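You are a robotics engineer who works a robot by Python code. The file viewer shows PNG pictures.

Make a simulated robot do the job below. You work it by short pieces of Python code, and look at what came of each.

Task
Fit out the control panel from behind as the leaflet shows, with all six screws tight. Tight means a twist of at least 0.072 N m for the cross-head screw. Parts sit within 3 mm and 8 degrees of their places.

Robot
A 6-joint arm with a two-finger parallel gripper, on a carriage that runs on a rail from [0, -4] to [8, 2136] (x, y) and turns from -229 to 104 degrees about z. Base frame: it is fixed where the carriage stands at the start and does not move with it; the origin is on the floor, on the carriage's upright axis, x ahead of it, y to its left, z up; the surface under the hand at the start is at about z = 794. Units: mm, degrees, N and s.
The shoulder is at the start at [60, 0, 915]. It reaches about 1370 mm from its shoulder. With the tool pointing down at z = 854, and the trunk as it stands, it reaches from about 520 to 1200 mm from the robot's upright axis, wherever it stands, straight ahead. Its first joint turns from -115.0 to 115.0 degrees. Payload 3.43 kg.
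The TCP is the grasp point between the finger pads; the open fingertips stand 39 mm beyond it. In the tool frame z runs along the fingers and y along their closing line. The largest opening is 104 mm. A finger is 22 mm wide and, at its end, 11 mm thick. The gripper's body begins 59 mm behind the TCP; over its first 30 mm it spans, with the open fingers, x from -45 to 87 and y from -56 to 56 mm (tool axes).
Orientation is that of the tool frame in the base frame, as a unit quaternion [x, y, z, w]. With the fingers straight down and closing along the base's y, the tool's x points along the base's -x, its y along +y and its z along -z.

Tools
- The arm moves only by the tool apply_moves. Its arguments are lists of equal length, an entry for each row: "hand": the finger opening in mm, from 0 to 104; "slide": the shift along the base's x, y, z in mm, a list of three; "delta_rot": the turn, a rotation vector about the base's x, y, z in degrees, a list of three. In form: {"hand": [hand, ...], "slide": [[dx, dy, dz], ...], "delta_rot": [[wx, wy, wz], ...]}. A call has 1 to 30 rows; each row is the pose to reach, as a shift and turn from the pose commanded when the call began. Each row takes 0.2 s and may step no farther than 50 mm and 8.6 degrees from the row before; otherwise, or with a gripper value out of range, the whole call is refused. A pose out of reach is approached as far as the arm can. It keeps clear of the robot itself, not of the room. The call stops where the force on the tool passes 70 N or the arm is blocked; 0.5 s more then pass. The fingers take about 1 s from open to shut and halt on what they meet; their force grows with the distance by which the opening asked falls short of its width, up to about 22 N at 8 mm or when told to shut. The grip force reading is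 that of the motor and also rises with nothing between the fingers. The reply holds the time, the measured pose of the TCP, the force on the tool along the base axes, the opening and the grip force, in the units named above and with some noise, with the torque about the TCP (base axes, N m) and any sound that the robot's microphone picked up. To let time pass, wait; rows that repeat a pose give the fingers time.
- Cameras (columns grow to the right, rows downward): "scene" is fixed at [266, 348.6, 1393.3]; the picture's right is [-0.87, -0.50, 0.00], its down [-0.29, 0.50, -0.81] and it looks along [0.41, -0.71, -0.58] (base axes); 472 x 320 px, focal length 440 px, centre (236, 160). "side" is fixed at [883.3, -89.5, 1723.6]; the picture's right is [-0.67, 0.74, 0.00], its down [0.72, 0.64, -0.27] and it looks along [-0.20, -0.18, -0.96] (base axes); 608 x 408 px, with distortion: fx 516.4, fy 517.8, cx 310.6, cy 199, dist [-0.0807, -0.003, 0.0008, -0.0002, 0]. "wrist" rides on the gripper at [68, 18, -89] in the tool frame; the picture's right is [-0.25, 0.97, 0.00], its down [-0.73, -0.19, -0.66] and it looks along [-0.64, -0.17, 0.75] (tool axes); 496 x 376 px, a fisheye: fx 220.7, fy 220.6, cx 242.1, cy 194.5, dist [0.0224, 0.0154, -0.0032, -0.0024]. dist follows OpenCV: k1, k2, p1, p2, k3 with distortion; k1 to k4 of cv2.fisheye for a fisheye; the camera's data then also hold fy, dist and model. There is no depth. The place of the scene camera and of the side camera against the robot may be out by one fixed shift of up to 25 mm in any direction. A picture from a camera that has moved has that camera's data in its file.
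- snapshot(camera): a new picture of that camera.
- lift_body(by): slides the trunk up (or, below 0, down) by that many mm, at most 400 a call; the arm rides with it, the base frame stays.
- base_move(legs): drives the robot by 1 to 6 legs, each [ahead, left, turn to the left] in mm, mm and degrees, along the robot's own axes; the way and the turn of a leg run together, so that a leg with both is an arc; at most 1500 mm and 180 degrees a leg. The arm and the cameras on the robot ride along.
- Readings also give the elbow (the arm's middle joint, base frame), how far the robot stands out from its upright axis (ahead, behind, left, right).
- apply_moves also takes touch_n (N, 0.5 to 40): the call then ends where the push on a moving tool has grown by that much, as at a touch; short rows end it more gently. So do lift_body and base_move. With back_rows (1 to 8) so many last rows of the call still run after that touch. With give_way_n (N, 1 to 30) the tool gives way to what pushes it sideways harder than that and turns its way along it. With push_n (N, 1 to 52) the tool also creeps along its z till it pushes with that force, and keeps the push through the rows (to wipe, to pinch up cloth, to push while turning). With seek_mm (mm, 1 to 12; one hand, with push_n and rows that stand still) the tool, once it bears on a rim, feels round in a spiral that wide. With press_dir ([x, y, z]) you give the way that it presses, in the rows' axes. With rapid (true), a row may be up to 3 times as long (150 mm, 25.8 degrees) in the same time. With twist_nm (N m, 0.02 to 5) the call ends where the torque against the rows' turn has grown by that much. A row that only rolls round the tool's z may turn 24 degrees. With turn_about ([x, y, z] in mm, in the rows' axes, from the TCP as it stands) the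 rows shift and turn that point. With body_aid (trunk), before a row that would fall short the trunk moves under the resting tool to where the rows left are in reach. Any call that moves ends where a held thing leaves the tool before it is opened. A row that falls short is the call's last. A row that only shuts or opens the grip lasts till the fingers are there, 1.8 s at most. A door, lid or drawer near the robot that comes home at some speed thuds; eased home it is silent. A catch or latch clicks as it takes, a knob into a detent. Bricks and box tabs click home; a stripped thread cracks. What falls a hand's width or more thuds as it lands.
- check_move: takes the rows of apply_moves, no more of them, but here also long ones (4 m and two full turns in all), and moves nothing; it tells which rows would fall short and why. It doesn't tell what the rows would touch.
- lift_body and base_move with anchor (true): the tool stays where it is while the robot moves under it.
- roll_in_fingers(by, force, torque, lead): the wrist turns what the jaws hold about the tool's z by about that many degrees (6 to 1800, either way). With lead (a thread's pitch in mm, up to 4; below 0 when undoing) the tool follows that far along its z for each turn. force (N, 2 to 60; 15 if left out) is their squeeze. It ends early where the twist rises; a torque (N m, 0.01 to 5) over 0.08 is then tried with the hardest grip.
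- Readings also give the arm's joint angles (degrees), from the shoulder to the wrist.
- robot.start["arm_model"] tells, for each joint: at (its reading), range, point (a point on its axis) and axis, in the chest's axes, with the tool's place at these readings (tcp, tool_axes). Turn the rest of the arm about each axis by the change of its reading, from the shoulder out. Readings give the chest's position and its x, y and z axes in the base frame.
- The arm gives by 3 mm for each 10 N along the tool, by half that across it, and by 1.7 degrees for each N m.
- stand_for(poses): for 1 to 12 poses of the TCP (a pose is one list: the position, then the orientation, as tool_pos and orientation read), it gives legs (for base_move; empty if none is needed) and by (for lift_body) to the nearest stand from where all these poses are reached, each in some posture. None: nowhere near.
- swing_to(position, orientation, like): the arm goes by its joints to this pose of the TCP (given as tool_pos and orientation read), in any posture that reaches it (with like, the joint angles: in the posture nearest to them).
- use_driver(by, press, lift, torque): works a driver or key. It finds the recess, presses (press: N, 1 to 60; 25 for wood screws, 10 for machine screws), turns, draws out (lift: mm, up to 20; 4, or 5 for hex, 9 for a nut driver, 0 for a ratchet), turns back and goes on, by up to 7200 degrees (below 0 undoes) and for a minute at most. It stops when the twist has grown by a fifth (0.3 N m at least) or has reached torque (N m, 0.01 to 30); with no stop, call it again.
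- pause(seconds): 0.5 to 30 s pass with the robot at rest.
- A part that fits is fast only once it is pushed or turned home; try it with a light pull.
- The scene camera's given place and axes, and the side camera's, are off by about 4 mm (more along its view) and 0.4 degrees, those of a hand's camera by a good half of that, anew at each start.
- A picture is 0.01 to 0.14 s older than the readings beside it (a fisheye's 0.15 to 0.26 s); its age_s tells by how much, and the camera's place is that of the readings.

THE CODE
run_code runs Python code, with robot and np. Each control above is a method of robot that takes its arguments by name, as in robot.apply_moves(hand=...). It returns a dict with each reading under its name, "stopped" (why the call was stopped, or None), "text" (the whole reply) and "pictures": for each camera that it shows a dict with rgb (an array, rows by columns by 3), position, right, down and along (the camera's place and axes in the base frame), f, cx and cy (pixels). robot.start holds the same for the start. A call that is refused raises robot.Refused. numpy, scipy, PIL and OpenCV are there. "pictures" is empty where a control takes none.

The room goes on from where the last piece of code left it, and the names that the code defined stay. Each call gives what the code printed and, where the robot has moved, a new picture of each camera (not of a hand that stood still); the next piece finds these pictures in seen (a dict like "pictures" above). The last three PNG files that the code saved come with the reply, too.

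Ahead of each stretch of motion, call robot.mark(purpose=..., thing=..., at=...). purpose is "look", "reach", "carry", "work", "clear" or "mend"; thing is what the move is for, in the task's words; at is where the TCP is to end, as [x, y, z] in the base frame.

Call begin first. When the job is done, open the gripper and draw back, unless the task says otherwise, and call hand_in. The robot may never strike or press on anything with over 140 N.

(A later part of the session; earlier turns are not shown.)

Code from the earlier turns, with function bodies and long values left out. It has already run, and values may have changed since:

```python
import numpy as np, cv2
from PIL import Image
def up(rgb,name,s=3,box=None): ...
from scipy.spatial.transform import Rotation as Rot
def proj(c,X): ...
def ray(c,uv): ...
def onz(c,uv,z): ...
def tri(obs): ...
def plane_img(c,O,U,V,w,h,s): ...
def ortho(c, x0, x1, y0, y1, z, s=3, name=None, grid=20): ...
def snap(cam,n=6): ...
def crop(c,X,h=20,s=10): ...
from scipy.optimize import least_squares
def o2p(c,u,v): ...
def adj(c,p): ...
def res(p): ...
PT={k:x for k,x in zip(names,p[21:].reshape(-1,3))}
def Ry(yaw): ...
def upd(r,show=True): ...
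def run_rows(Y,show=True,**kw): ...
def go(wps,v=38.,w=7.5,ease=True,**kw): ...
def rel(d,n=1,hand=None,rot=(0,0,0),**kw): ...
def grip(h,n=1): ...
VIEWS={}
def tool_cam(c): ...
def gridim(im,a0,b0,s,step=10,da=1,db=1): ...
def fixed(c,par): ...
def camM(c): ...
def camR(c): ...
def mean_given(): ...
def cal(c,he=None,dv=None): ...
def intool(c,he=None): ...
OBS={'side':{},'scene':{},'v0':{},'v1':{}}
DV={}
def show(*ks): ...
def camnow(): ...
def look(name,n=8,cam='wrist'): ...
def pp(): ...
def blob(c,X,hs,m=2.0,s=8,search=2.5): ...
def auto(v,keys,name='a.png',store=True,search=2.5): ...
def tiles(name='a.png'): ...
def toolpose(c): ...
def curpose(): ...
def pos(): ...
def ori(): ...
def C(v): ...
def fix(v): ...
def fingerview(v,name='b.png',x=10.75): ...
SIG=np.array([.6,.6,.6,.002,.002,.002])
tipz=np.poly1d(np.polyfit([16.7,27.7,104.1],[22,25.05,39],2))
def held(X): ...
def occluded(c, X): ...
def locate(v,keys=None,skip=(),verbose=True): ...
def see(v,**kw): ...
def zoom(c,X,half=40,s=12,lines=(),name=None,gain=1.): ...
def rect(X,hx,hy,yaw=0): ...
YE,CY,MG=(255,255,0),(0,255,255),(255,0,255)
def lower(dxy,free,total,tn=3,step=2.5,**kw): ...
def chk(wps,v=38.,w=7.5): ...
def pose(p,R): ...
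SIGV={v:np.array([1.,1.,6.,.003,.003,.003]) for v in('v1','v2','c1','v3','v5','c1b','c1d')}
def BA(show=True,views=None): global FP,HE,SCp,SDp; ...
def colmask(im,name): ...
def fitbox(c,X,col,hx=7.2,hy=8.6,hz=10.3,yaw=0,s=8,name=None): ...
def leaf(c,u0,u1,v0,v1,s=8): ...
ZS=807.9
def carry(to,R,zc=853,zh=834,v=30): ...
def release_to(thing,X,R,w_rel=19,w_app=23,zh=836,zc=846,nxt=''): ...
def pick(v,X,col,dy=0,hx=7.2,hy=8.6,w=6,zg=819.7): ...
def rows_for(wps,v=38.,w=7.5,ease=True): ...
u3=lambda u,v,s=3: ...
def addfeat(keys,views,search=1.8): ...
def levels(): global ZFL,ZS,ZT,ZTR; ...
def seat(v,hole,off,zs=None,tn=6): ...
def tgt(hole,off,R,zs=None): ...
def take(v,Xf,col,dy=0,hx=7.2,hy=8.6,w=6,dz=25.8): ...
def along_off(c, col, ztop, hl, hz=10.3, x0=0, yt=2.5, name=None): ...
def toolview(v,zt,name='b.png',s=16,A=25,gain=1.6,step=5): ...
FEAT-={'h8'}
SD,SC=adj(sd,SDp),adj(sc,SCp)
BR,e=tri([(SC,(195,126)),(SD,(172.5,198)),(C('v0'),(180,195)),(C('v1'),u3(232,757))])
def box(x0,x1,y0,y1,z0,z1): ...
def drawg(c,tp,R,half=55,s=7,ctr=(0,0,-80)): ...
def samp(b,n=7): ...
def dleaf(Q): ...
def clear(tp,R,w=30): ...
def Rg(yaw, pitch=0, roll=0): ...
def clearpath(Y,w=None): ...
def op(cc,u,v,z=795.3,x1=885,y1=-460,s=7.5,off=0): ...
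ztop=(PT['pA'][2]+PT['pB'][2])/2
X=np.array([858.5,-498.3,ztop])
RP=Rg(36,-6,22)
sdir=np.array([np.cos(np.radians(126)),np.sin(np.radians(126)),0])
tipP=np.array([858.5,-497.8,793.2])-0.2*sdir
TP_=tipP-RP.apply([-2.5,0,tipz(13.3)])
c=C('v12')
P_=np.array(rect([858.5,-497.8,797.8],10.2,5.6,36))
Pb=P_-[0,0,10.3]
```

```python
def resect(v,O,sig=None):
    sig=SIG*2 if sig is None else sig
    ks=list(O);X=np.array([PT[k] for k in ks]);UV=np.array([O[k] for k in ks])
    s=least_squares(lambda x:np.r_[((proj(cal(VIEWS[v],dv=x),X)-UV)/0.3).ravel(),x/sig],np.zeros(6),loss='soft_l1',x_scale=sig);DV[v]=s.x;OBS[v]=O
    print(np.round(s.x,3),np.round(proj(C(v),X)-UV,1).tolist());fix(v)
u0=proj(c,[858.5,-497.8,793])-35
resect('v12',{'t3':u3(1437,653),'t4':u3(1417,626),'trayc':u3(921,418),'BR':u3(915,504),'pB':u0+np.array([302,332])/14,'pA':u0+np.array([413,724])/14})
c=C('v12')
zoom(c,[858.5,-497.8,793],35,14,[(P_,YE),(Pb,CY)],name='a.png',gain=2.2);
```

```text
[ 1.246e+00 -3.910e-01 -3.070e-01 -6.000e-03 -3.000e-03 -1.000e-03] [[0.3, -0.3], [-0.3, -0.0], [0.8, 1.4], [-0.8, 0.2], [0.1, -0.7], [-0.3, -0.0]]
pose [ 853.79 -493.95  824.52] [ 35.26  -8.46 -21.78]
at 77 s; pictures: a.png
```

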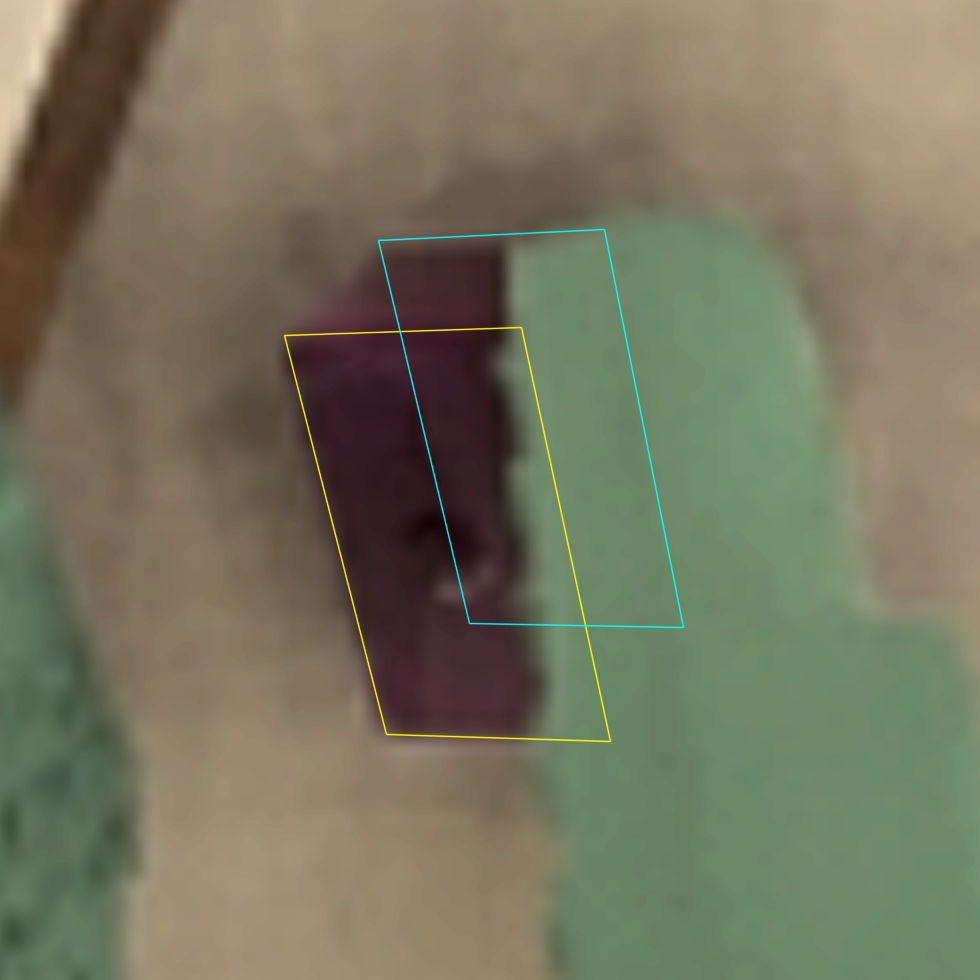

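```python
d=TP_-pos();print(d)
Y=[[d[0],d[1]+.2,-0.5,0,0,0,20],[d[0],d[1]+.2,-4,0,0,0,20],[d[0],d[1]+.2,-8,0,0,0,20],[d[0],d[1],d[2]+1.2,0,0,0,20]]
run_rows(Y,touch_n=3)
c=look('v13');c=C('v13');pp();zoom(c,[858.5,-497.8,793],35,14,[(P_,YE),(Pb,CY)],name='a.png',gain=2.2);up(c['rgb'],'b.png',3)
```

```text
[ -0.15933003   2.09309186 -11.69541503]
t 78.5 pos [852.1, -491.2, 814.3] ypr [ 35.4   -8.36 -21.37] F [-0.3, -0.3, -0.2] M [-0.02, -0.04, 0.03] w 19.8 gf 0.1 stop: None
    {"joints allow a turn about the tool's z of": [200.0, -140.0]}
pose [ 852.09 -491.02  814.13] [ 35.36  -8.36 -21.42]
at 78 s; pictures: scene, wrist, side, a.png, b.png
```

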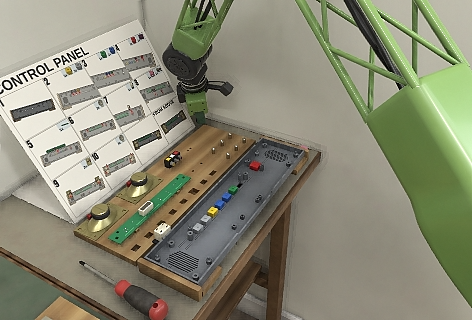

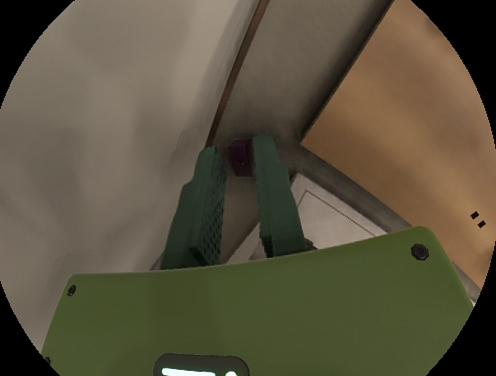

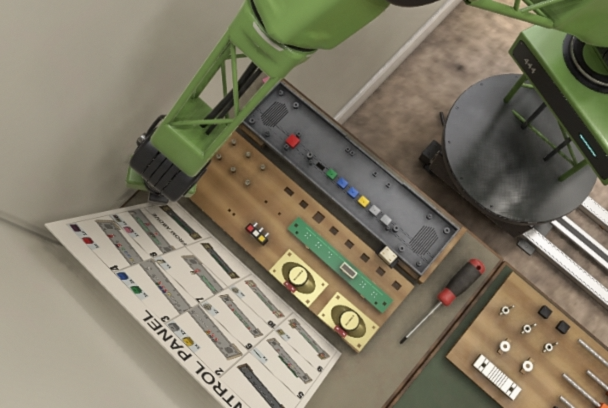

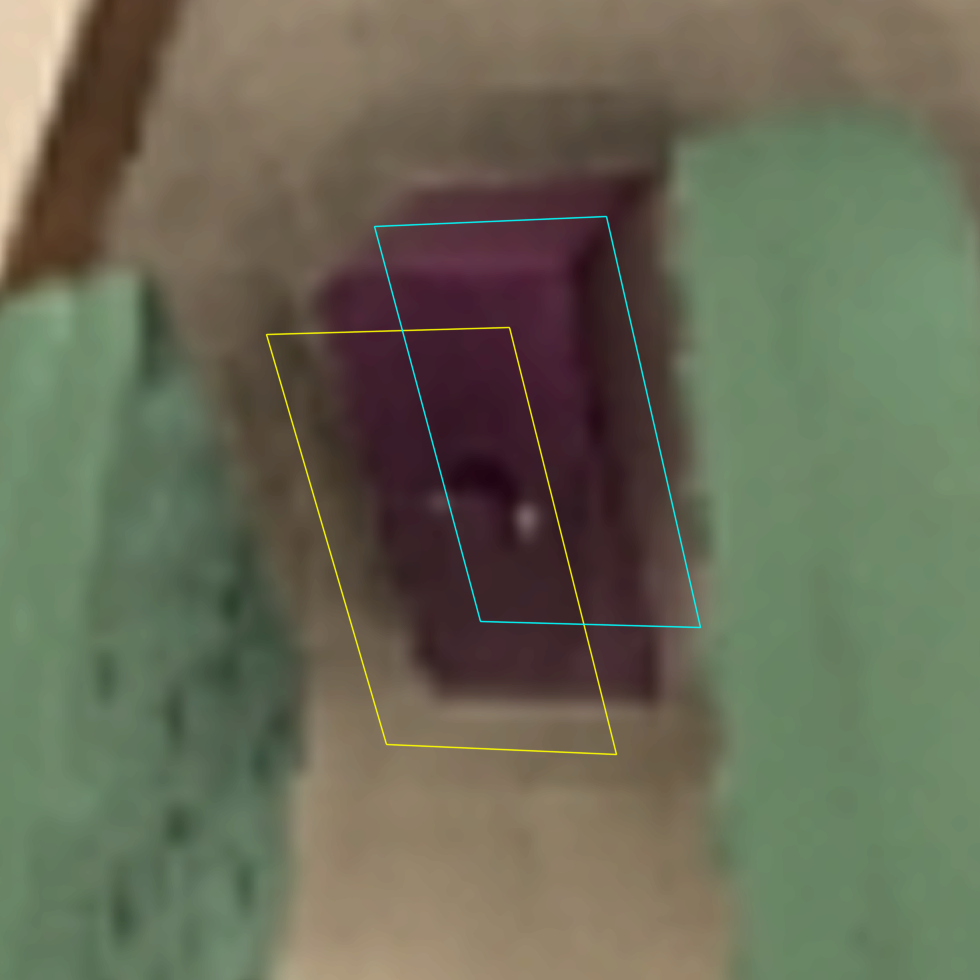

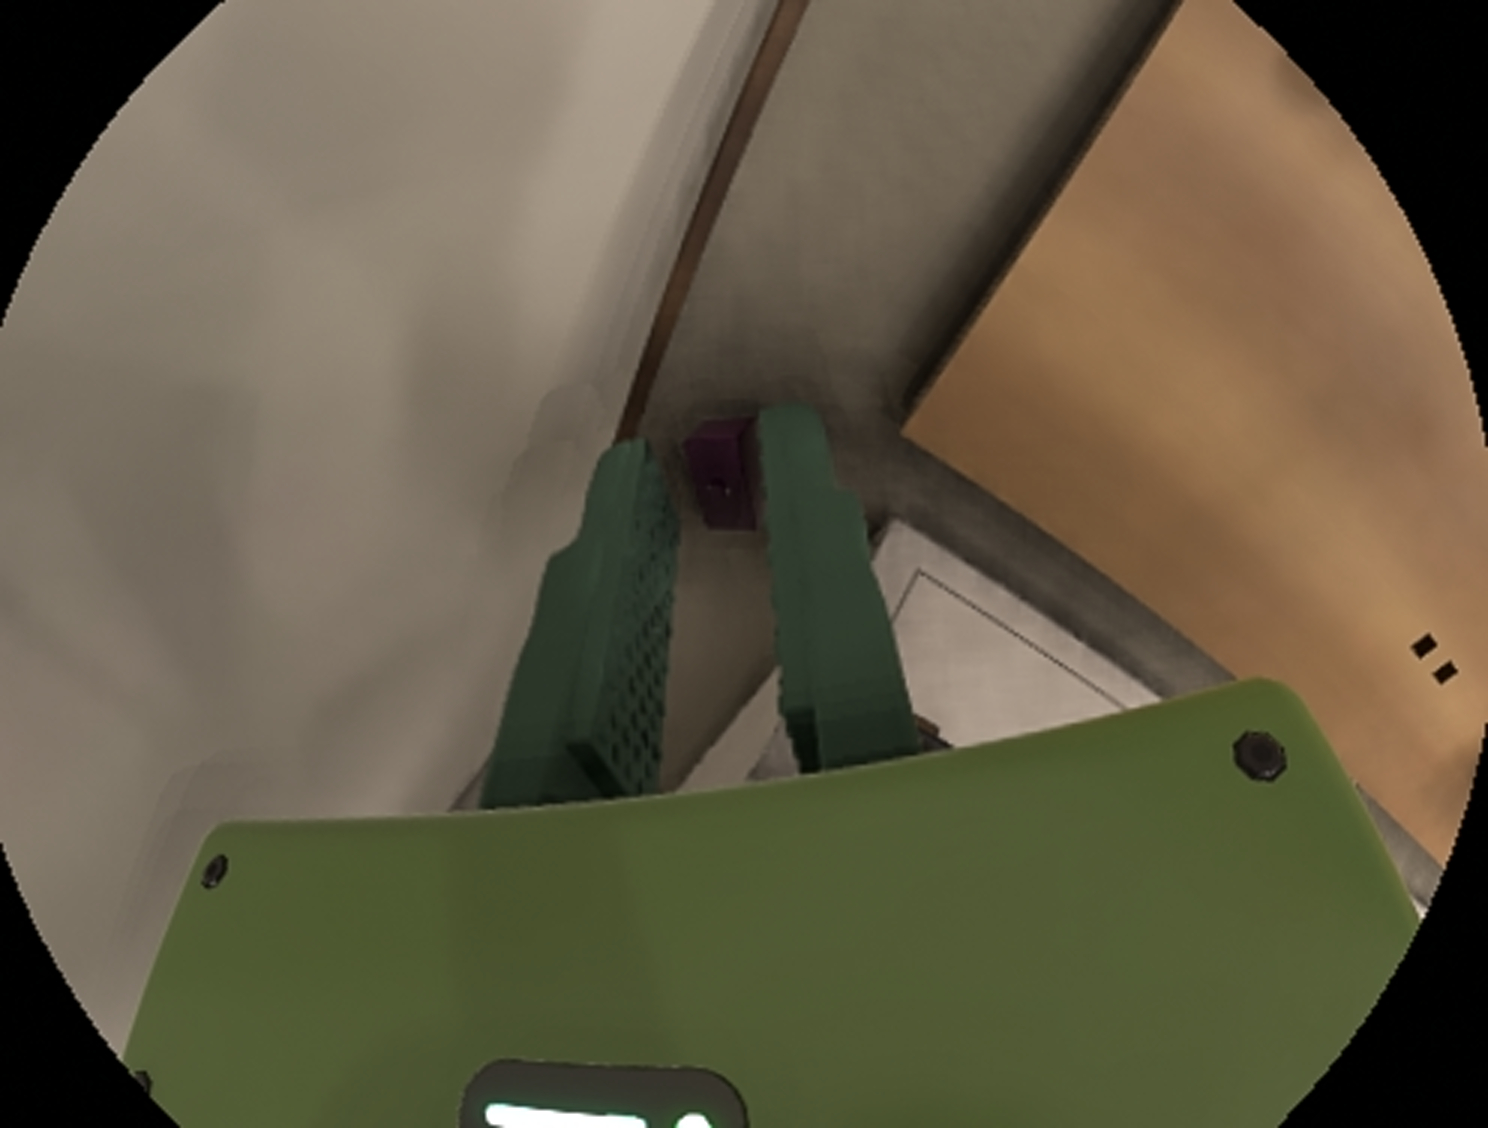

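```python
run_rows([[0,0,-1.2,0,0,0,16],[0,0,-1.4,0,0,0,12],[0,0,-1.4,0,0,0,4],[0,0,-1.4,0,0,0,4],[0,0,-1.4,0,0,0,4]])
c=look('v13g',12);c=C('v13g');pp();zoom(c,[858.5,-497.8,793],35,14,[(P_,YE),(Pb,CY)],name='a.png',gain=2.6)
```

```text
t 79.7 pos [852.6, -490.2, 813.9] ypr [ 35.42  -8.4  -21.49] F [-0.3, 0.2, 0.7] M [0.0, 0.0, 0.0] w 13.3 gf 21.5 stop: None
    {'mean force': [0.14, 0.06, -0.19], "joints allow a turn about the tool's z of": [200.0, -140.0]}
pose [ 852.26 -490.02  814.34] [ 35.37  -8.4  -21.42]
at 80 s; pictures: scene, wrist, side, a.png
```

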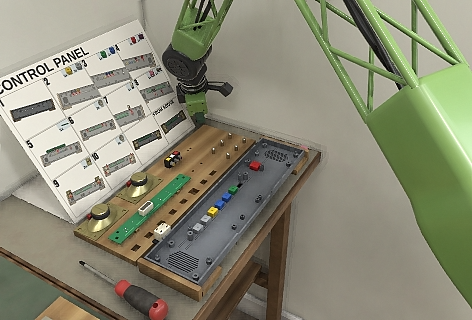

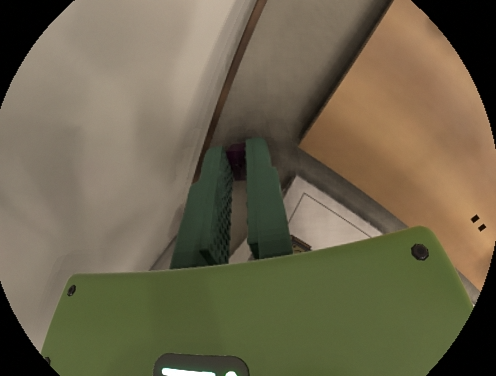

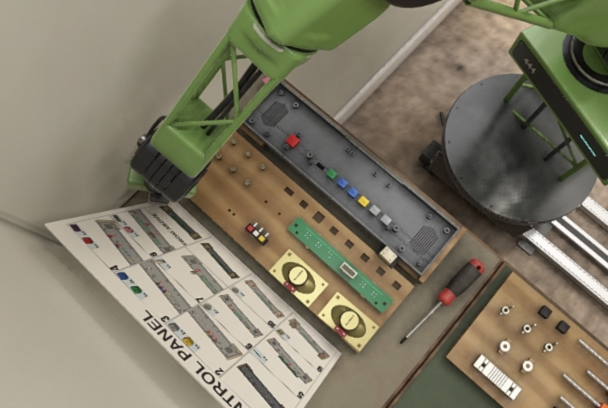

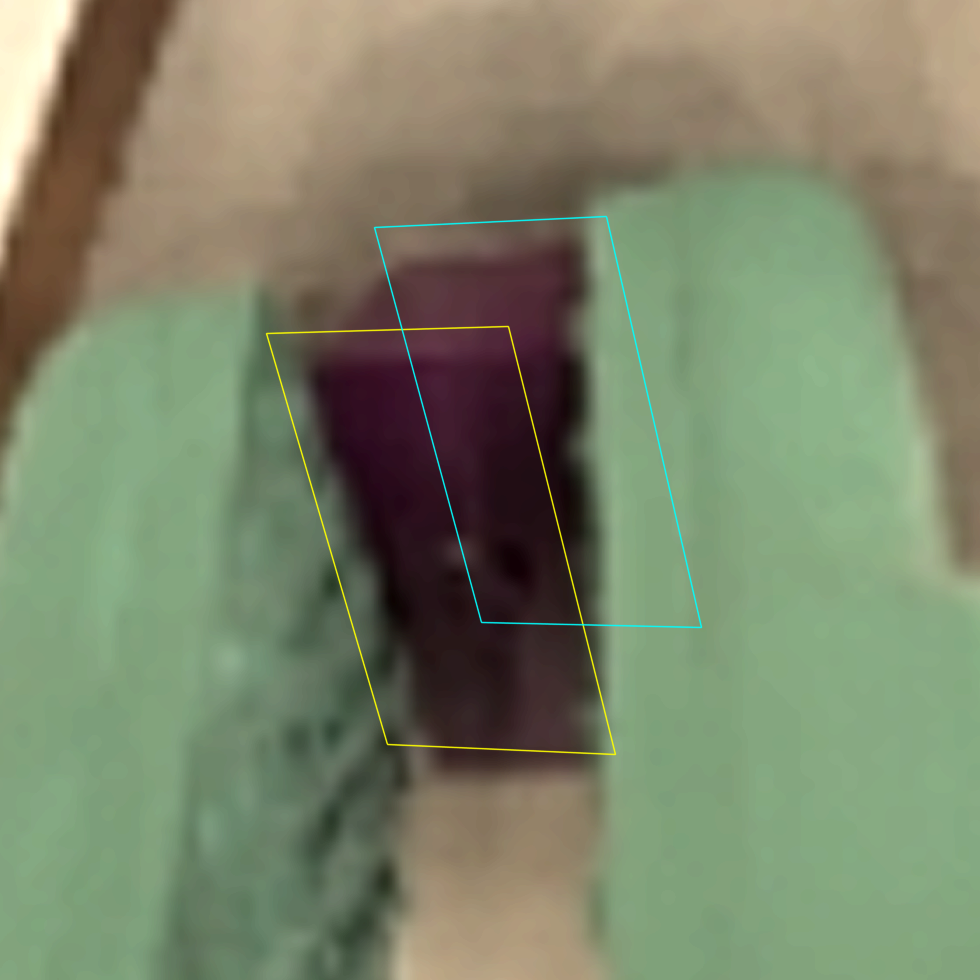

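```python
R_now=ori();RB=Rot.from_euler('z',-126.3,degrees=True)*RP
offP=RP.inv().apply(np.array([858.5,-497.8,797.8])-TP_);print(offP)
T_=np.r_[PT['h7'][:2],ZS]-RB.apply(offP);print(T_)
p0=pos();rz=lambda a:Rot.from_euler('z',a,degrees=True)*RP
W_=[(p0+[-1,1,18],None,None),(p0+[-18,18,46],rz(-3),None),([760,-420,872],rz(-35),None),([660,-320,868],rz(-108),None),(T_+[0,0,30],RB,None),(T_+[0,0,21],None,None)]
Y=rows_for(W_,v=34,w=8);clearpath(Y);chk(W_,v=34,w=8)
robot.mark(purpose='carry',thing='purple button',at=list(T_))
run_rows(Y)
c=see('c7',skip=['h7']);B=c['TP']+c['TR'].apply(offP);print(B)
zoom(c,B-[0,0,5],35,14,[(rect(B,5.6,10.2),YE),(rect(B-[0,0,10.3],5.6,10.2),CY),(rect(PT['h7'],4.3,8.9),MG)],name='a.png',gain=2.0);up(c['rgb'],'b.png',3)
```

```text
[-2.01916907 -1.52831374 16.68763129]
[ 629.33870615 -296.01511001  823.63823958]
min wall 13.4 leaf 13.0 bodyz 860
every row is in reach
t 84.9 pos [628.5, -296.5, 843.2] ypr [-90.09  21.79   6.04] F [-0.2, -0.3, -0.2] M [0.03, 0.05, 0.03] w 13.3 gf 21.5 stop: None
    {"joints allow a turn about the tool's z of": [100.0, -240.0]}
c7 n 8 rms 0.16 dv [ 0.33  0.08 -0.28  0.01  0.12 -0.02] jA jB k6 k7 p4 rB t1 t3
pose [ 628.63 -296.92  843.33] [-90.18  21.89   6.08]
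[ 620.9855955  -297.34258639  828.2931232 ]
at 85 s; pictures: scene, wrist, side, a.png, b.png
```

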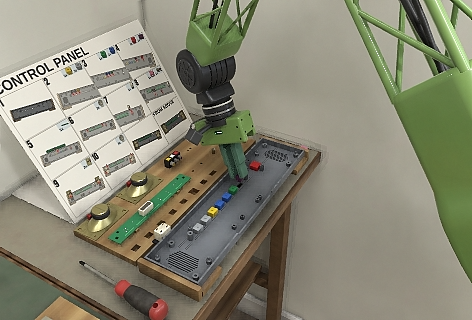

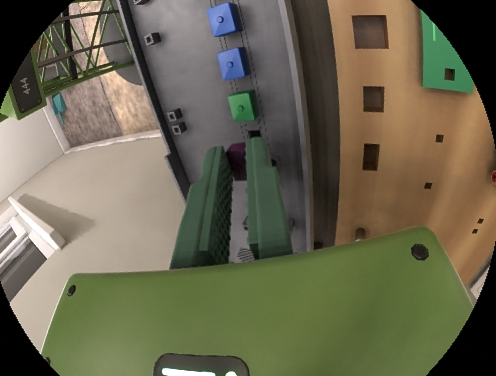

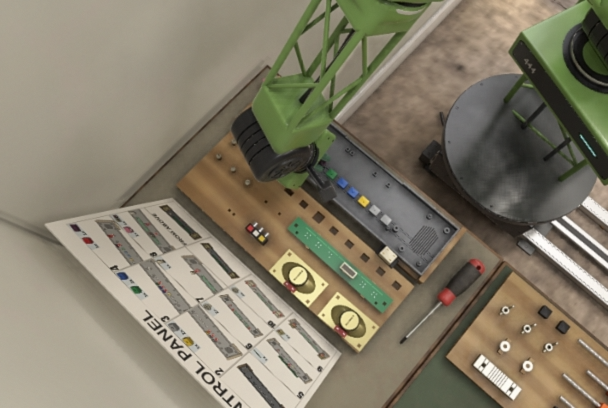

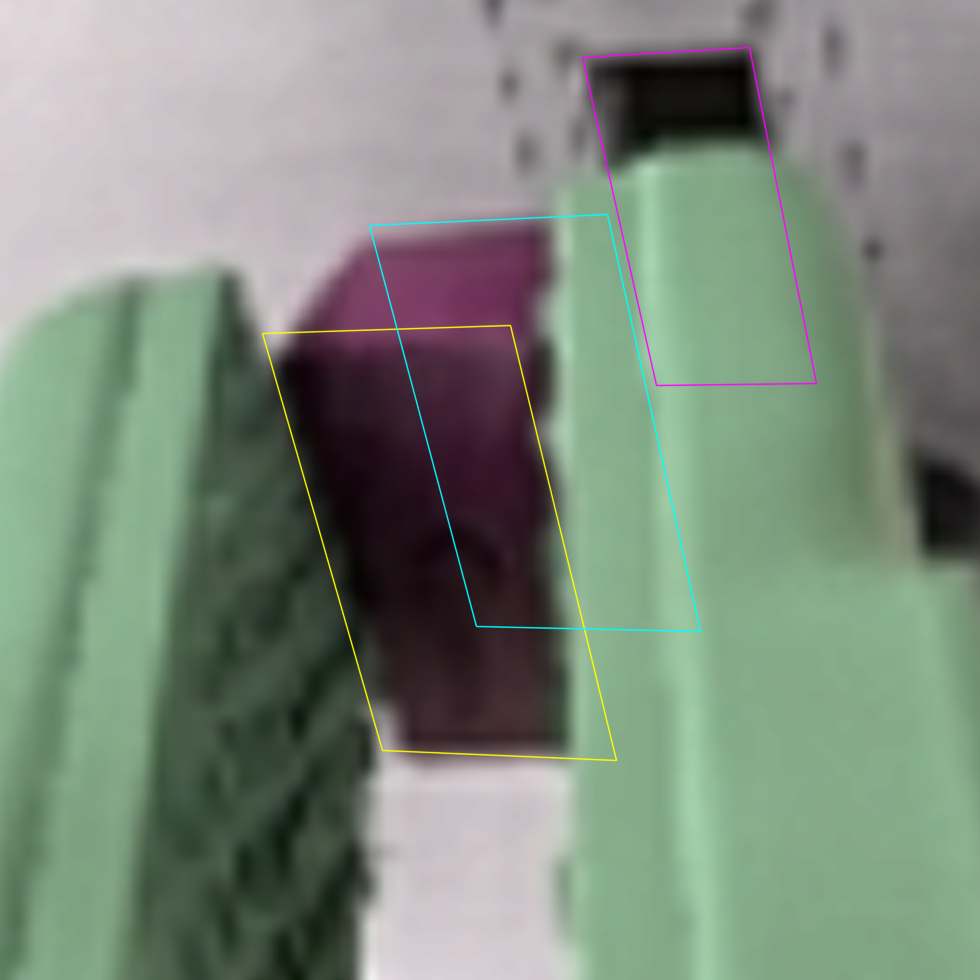

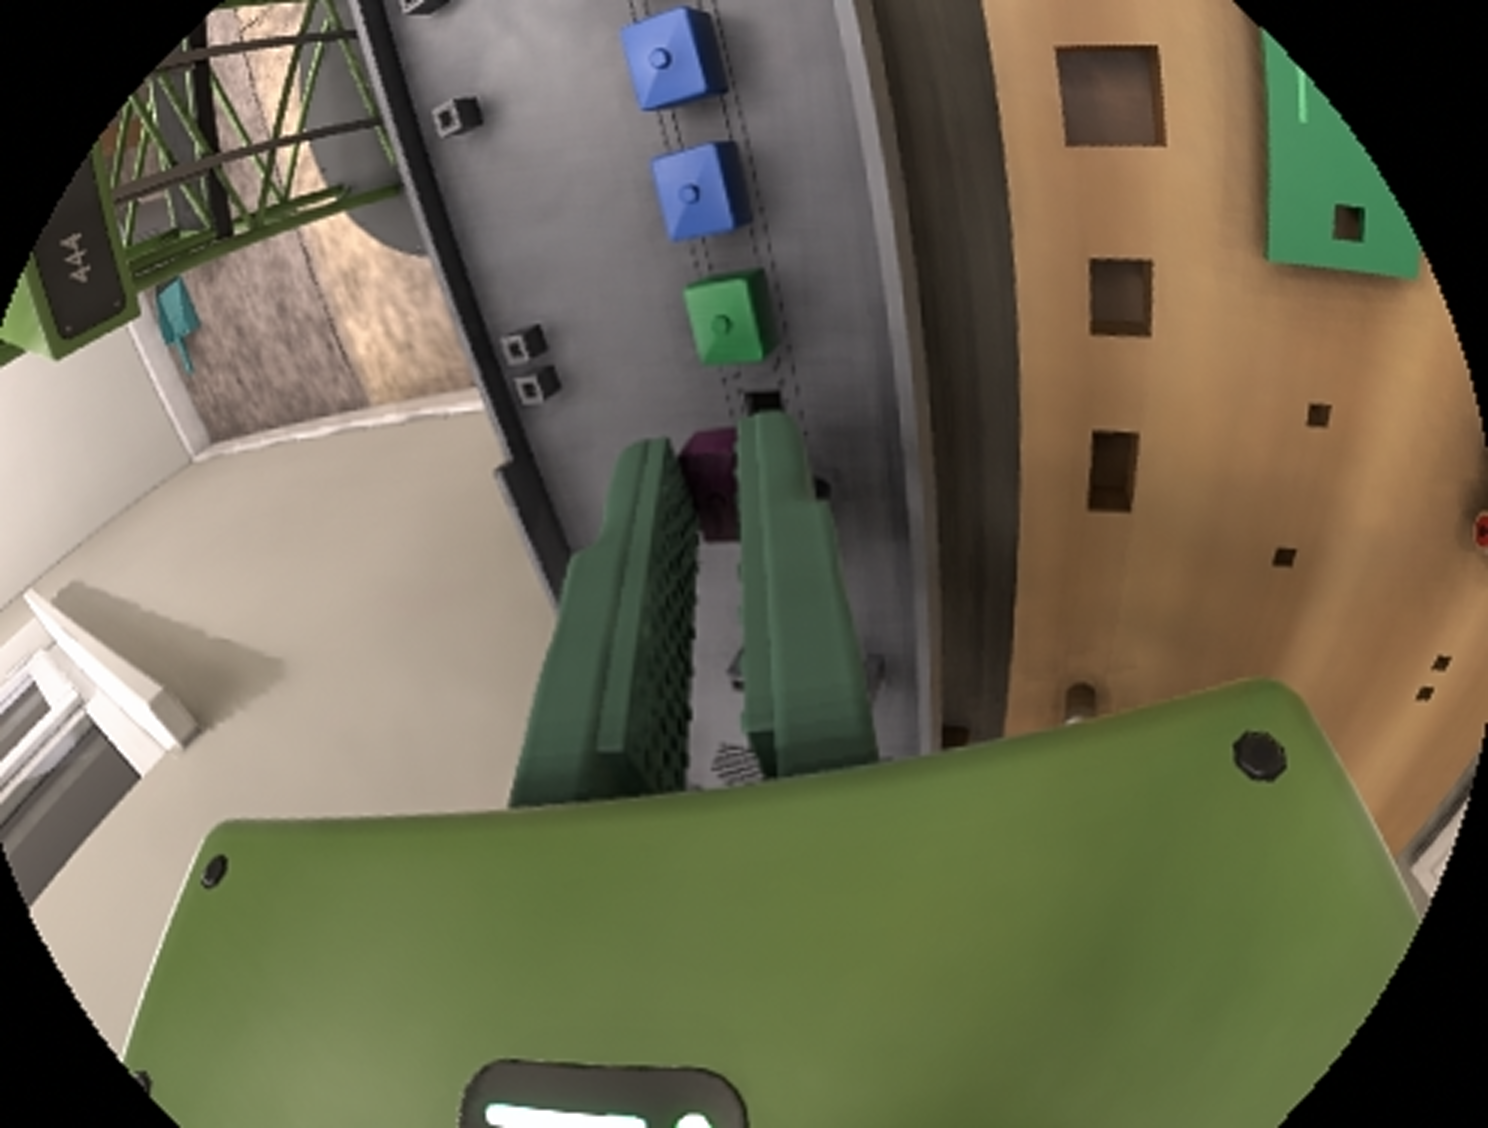

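```python
c=C('c7');u0=proj(c,B-[0,0,5])-35
pz=lambda u,v:u0+np.array([u,v])/14
def boxpts(p,hx=5.6,hy=10.2,hz=10.3):
    R=Rot.from_euler('xyz',p[3:6],degrees=True);return lambda a,b,t:p[:3]+R.apply([a*hx,b*hy,-t*hz]),R
def dl(P,A,B_):
    d=B_-A;n=np.array([-d[1],d[0]])/np.linalg.norm(d);return (P-A)@n
ED=[((-1,1,0),(1,1,0),[(330,349),(520,345)]),((-1,1,1),(1,1,1),[(390,240),(545,228)]),((-1,1,0),(-1,1,1),[(295,327),(350,257)]),((-1,-1,0),(1,-1,0),[(430,763),(560,757)]),((-1,1,0),(-1,-1,0),[(290,385),(400,725)])]
def f(p):
    g,R=boxpts(p);r=[]
    for a,b,L in ED:
        A,B2=proj(c,g(*a)),proj(c,g(*b));r+=[dl(pz(*q),A,B2)/0.35 for q in L]
    r+=[(p[2]-(B[2]-0.8))/0.8,p[3]/2,p[5]/1.5,p[4]/8]
    e=c['TR'].inv().apply(np.array([g(-1,1,0),g(-1,-1,0)])-c['TP']);r+=list((e[:,1]+13.3/2+0.3)/0.5)
    return r
s=least_squares(f,np.r_[B,0,0,0]);print(np.round(s.x,2),np.round(s.fun,1))
g,Rb=boxpts(s.x)
zoom(c,B-[0,0,5],35,14,[([g(1,1,0),g(1,-1,0),g(-1,-1,0),g(-1,1,0)],YE),([g(1,1,1),g(1,-1,1),g(-1,-1,1),g(-1,1,1)],CY)],name='a.png',gain=2.0)
offP=c['TR'].inv().apply(s.x[:3]-c['TP']);print(offP,PT['h7'])
```

```text
[ 6.2093e+02 -2.9868e+02  8.2695e+02  1.9200e+00  2.6300e+00  7.1000e-01] [-0.6  1.   0.2  0.2 -0.6 -0.9  0.9 -0.4 -1.  -1.2 -0.7  1.   0.5  0.3
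  1.3  0.8]
[-3.48972551 -1.12867125 17.81814646] [ 621.66812722 -296.42558799  798.32151881]
at 85 s; pictures: a.png
```

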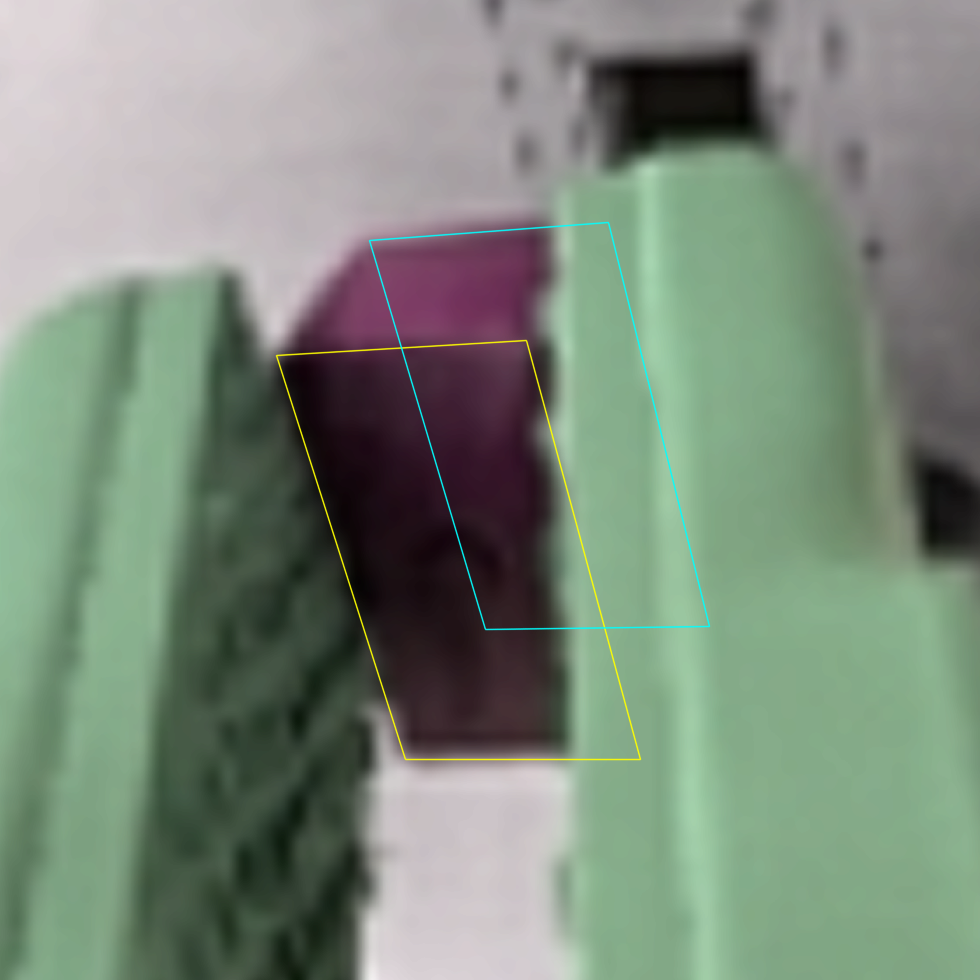

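```python
capT=c['TR'].inv().apply(s.x[:3]+Rb.apply([0,0,-15.8])-c['TP'])
Rn=Rot.from_euler('xyz',[-1.2,-2.6,-0.9],degrees=True)*c['TR']
Tn=np.r_[PT['h7'][:2],ZFL+3]-Rn.apply(capT);print(Tn)
go([(Tn+[0,0,5],Rn,None),(Tn,None,None)],v=8,touch_n=3)
c=see('c7b',skip=['h7']);cp=c['TP']+c['TR'].apply(capT);print(cp,PT['h7'])
zoom(c,cp,35,14,[(rect(PT['h7'],4.3,8.9),MG)],name='a.png',gain=2.0);
```

```text
[ 628.66246966 -294.62202581  833.78681366]
t 86.2 pos [630.8, -294.1, 834.5] ypr [-90.73  19.37   5.22] F [-0.8, -0.8, -0.3] M [0.0, 0.01, 0.01] w 13.3 gf 21.2 stop: None
    {'mean force': [0.47, 0.05, -0.22], "joints allow a turn about the tool's z of": [100.0, -240.0]}
c7b n 8 rms 0.16 dv [-0.56 -0.42 -0.52  0.03  0.13 -0.03] jA jB k6 k7 p4 rB t1 t3
pose [ 629.33 -295.5   834.6 ] [-90.8   19.44   5.28]
[ 622.21840239 -297.19885211  802.13803006] [ 621.66812722 -296.42558799  798.32151881]
at 86 s; pictures: scene, wrist, side, a.png
```

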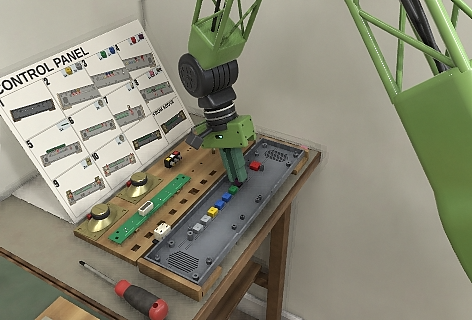

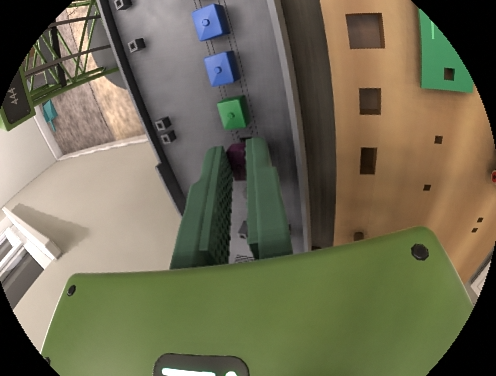

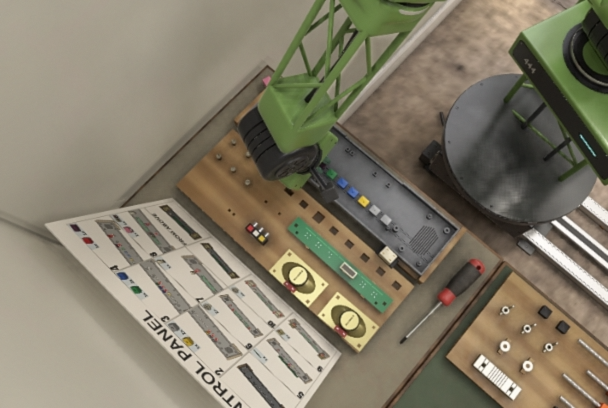

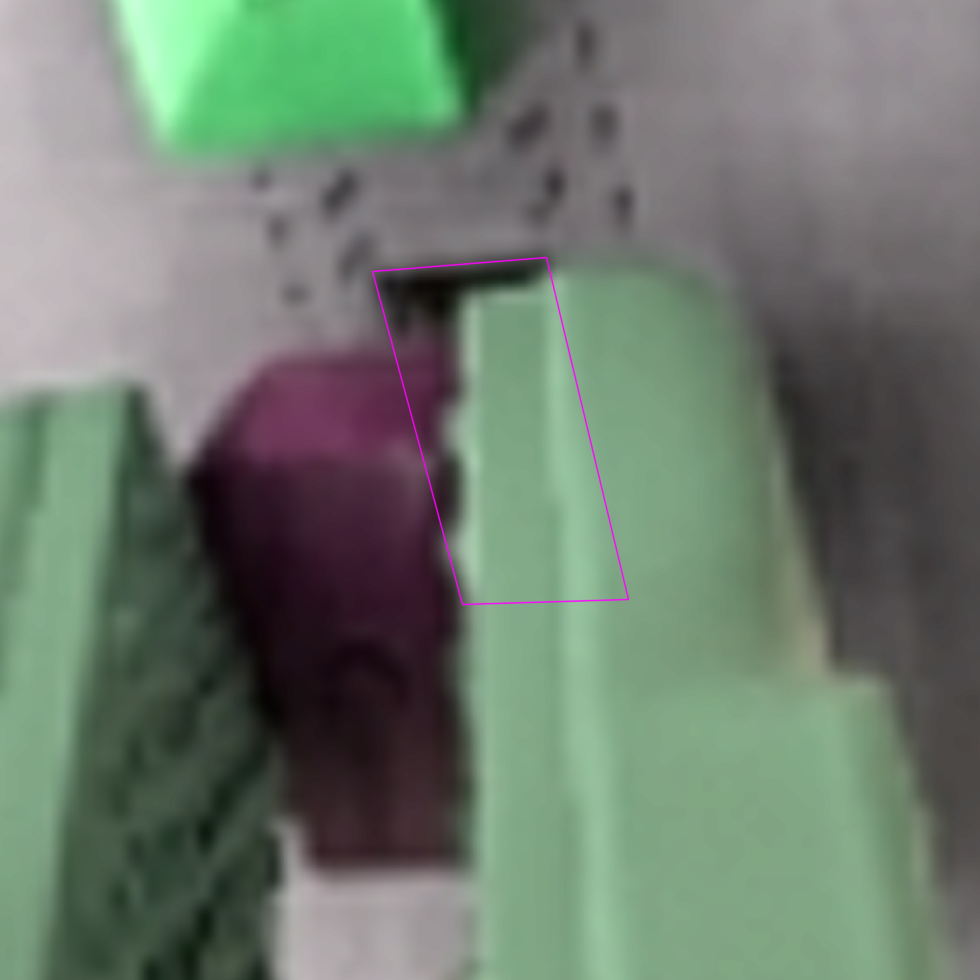

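```python
lower([-0.5,0.6],1.5,10,tn=3.5,step=1.7)
c=see('c7c',skip=['h7']);cp=c['TP']+c['TR'].apply(capT);print(cp,PT['h7'])
zoom(c,cp,35,14,[(rect(PT['h7'],4.3,8.9),MG)],name='a.png',gain=2.0);
```

```text
t 88.1 pos [629.5, -293.9, 825.9] ypr [-90.73  19.37   5.22] F [-0.4, 0.0, -0.3] M [-0.03, -0.03, -0.01] w 13.3 gf 21.3 stop: stopped in row 6: the force on the tool changed by as much as was asked; the commanded pose now lies on the row's line, as far along as the tool got
    {"joints allow a turn about the tool's z of": [100.0, -240.0], 'stopped in row 6': "the force on the tool changed by as much as was asked; the commanded pose now lies on the row's line, as far along as the tool got"}
c7c n 7 rms 0.20 dv [-0.78  0.19  0.22  0.    0.11 -0.07] jA jB k6 k7 rB t1 t3
pose [ 629.21 -294.69  825.8 ] [-90.78  19.49   5.24]
[ 622.0781525  -296.41347108  793.34801457] [ 621.66812722 -296.42558799  798.32151881]
at 88 s; pictures: scene, wrist, side, a.png
```

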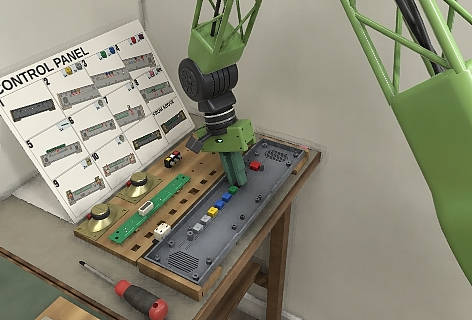

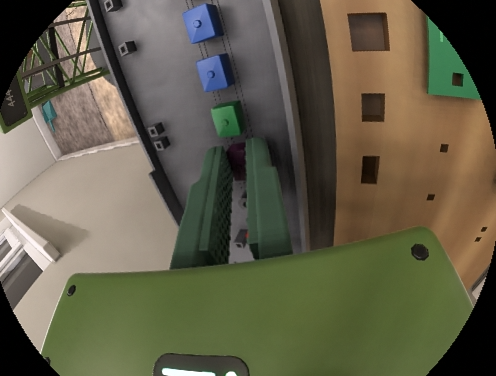

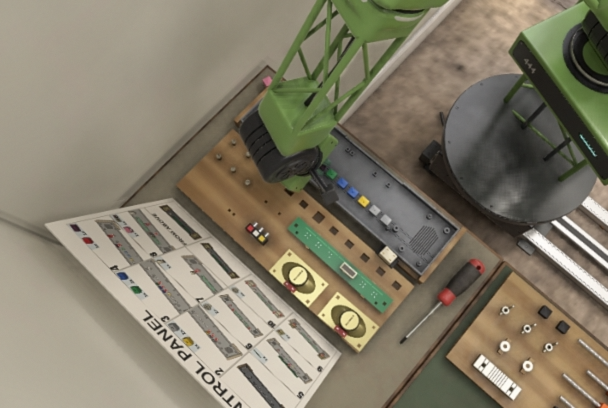

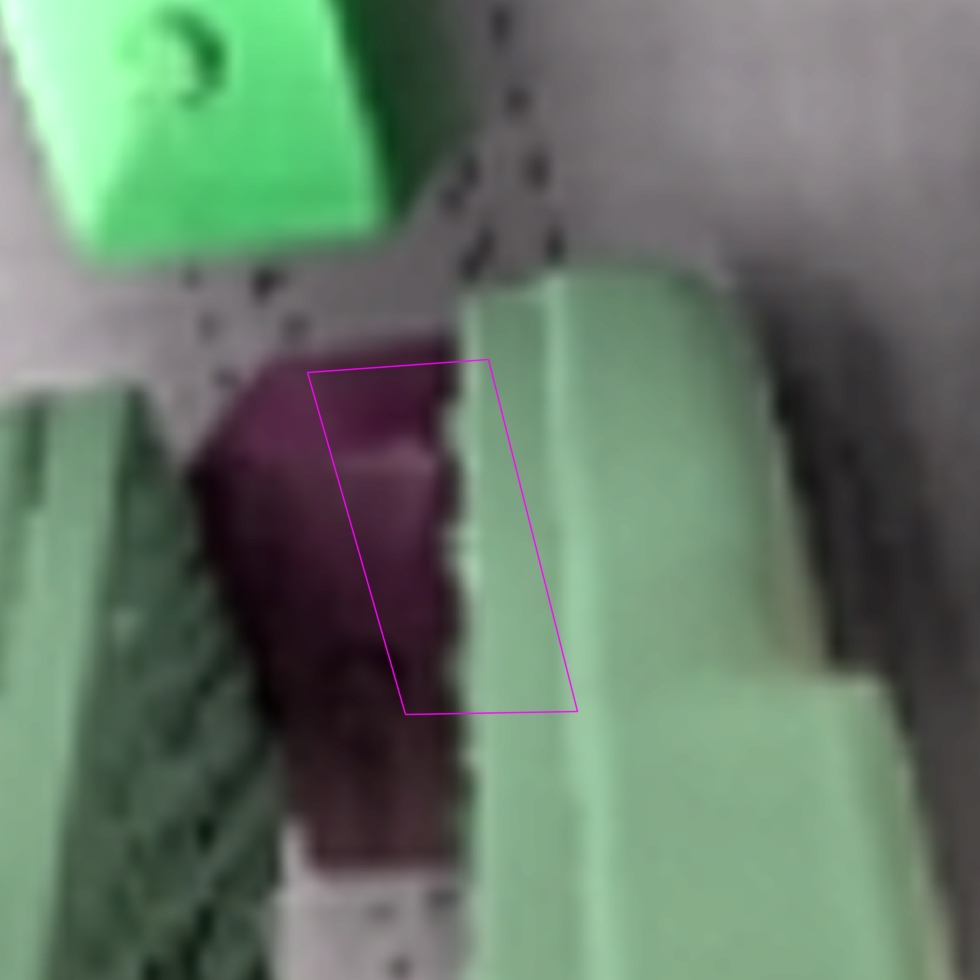

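```python
FEAT-={'h7'}
zc=817
Image.fromarray(np.hstack([ortho(C(v),715,765,-155,-105,zc,10,None,5) for v in('v10','v8g','v4')])).save('a.png')
Image.fromarray(np.hstack([ortho(C(v),615,645,-142,-108,818,14,None,5) for v in('v2','c1c','c2c')])).save('b.png')
Image.fromarray(np.hstack([ortho(C(v),615,645,-329,-295,818,14,None,5) for v in('v5','g3','c6')])).save('c.png')
show('p1','p2','p3','p4','bL','bR')
```

```text
p1 [737.6 -44.9 804.9]; p2 [746.8 -56.9 804.4]; p3 [ 745.9 -243.1  804.8]; p4 [ 737.  -253.1  804.3]; bL [ 622.5 -114.4  813.2]; bR [ 621.7 -322.4  813.4];
at 88 s; pictures: a.png, b.png, c.png
```

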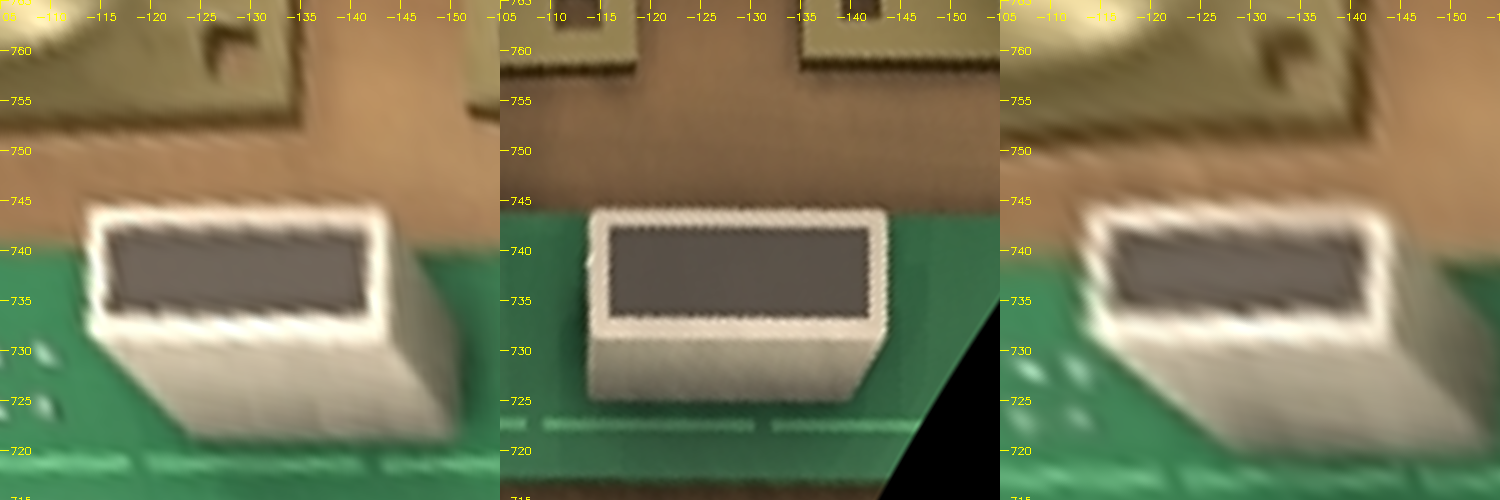

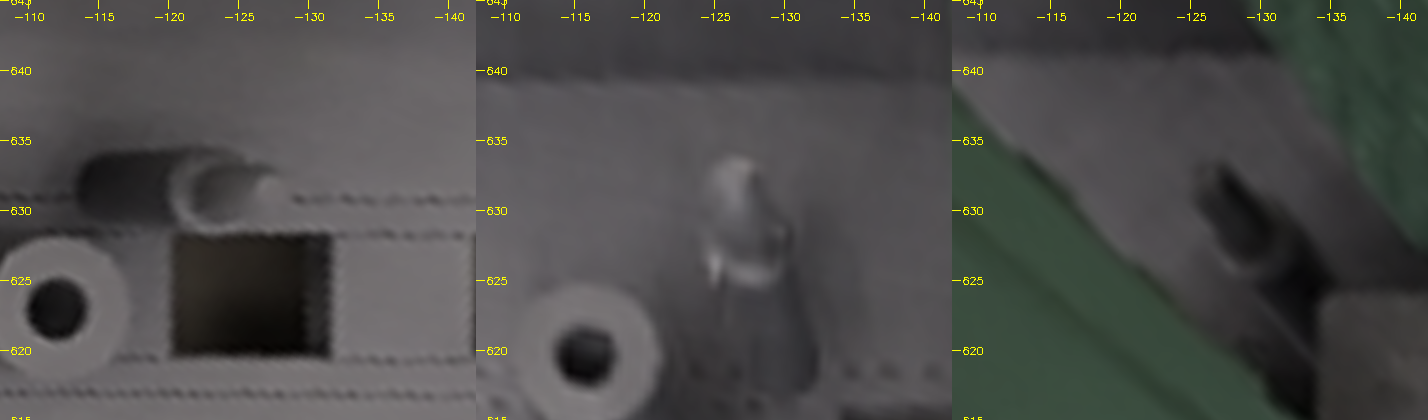

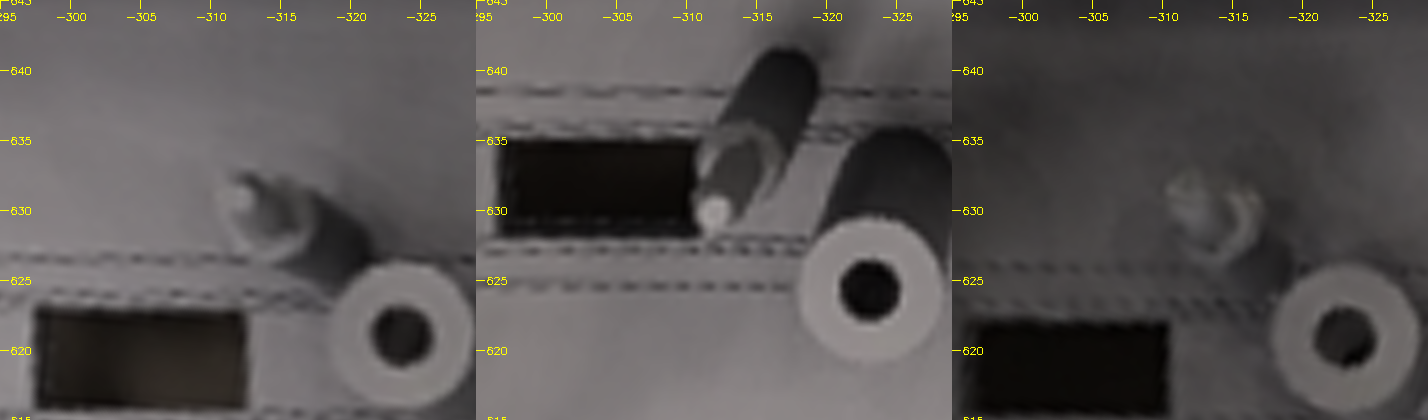

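```python
PT['nL']=np.array([631.7,-126.4,820]);PT['nR']=np.array([630.7,-312.4,820])
p0=pos();robot.mark(purpose='clear',thing='purple button',at=list(p0+[6,0,25]))
run_rows([[0,0,0.3,0,0,0,18],[0.3,0,1.5,0,0,0,18]])
robot.mark(purpose='reach',thing='circuit board',at=[737.8,-128.8,830])
p0=pos();RY=Ry(-90.25)
go([(p0+[3,0,15],None,18),(p0+[20,20,32],Rg(-90.5,4,15),20),([728,-142,858],RY,22),([737.8,-128.8,846],RY,22)],v=34)
c=see('v14');up(c['rgb'],'a.png',3);ortho(c,715,765,-155,-105,817,16,'b.png',5);
```

```text
t 88.9 pos [630.9, -293.6, 827.1] ypr [-90.79  19.28   5.15] F [-0.1, 0.9, -0.3] M [0.01, 0.0, 0.0] w 17.7 gf 0.1 stop: None
    {"joints allow a turn about the tool's z of": [100.0, -240.0]}
t 91.6 pos [737.0, -129.0, 845.4] ypr [-90.49  -0.     0.16] F [-0.3, 0.0, 0.2] M [0.01, 0.04, -0.03] w 21.5 gf 0.0 stop: None
    {"joints allow a turn about the tool's z of": [90.0, -250.0]}
v14 n 7 rms 0.26 dv [ 0.05 -0.07  0.4  -0.05  0.05  0.12] bL k1 p1 p2 rA sL1 sL2
pose [ 736.72 -129.54  845.96] [-9.034e+01  1.000e-02  1.300e-01]
at 92 s; pictures: scene, wrist, side, a.png, b.png
```

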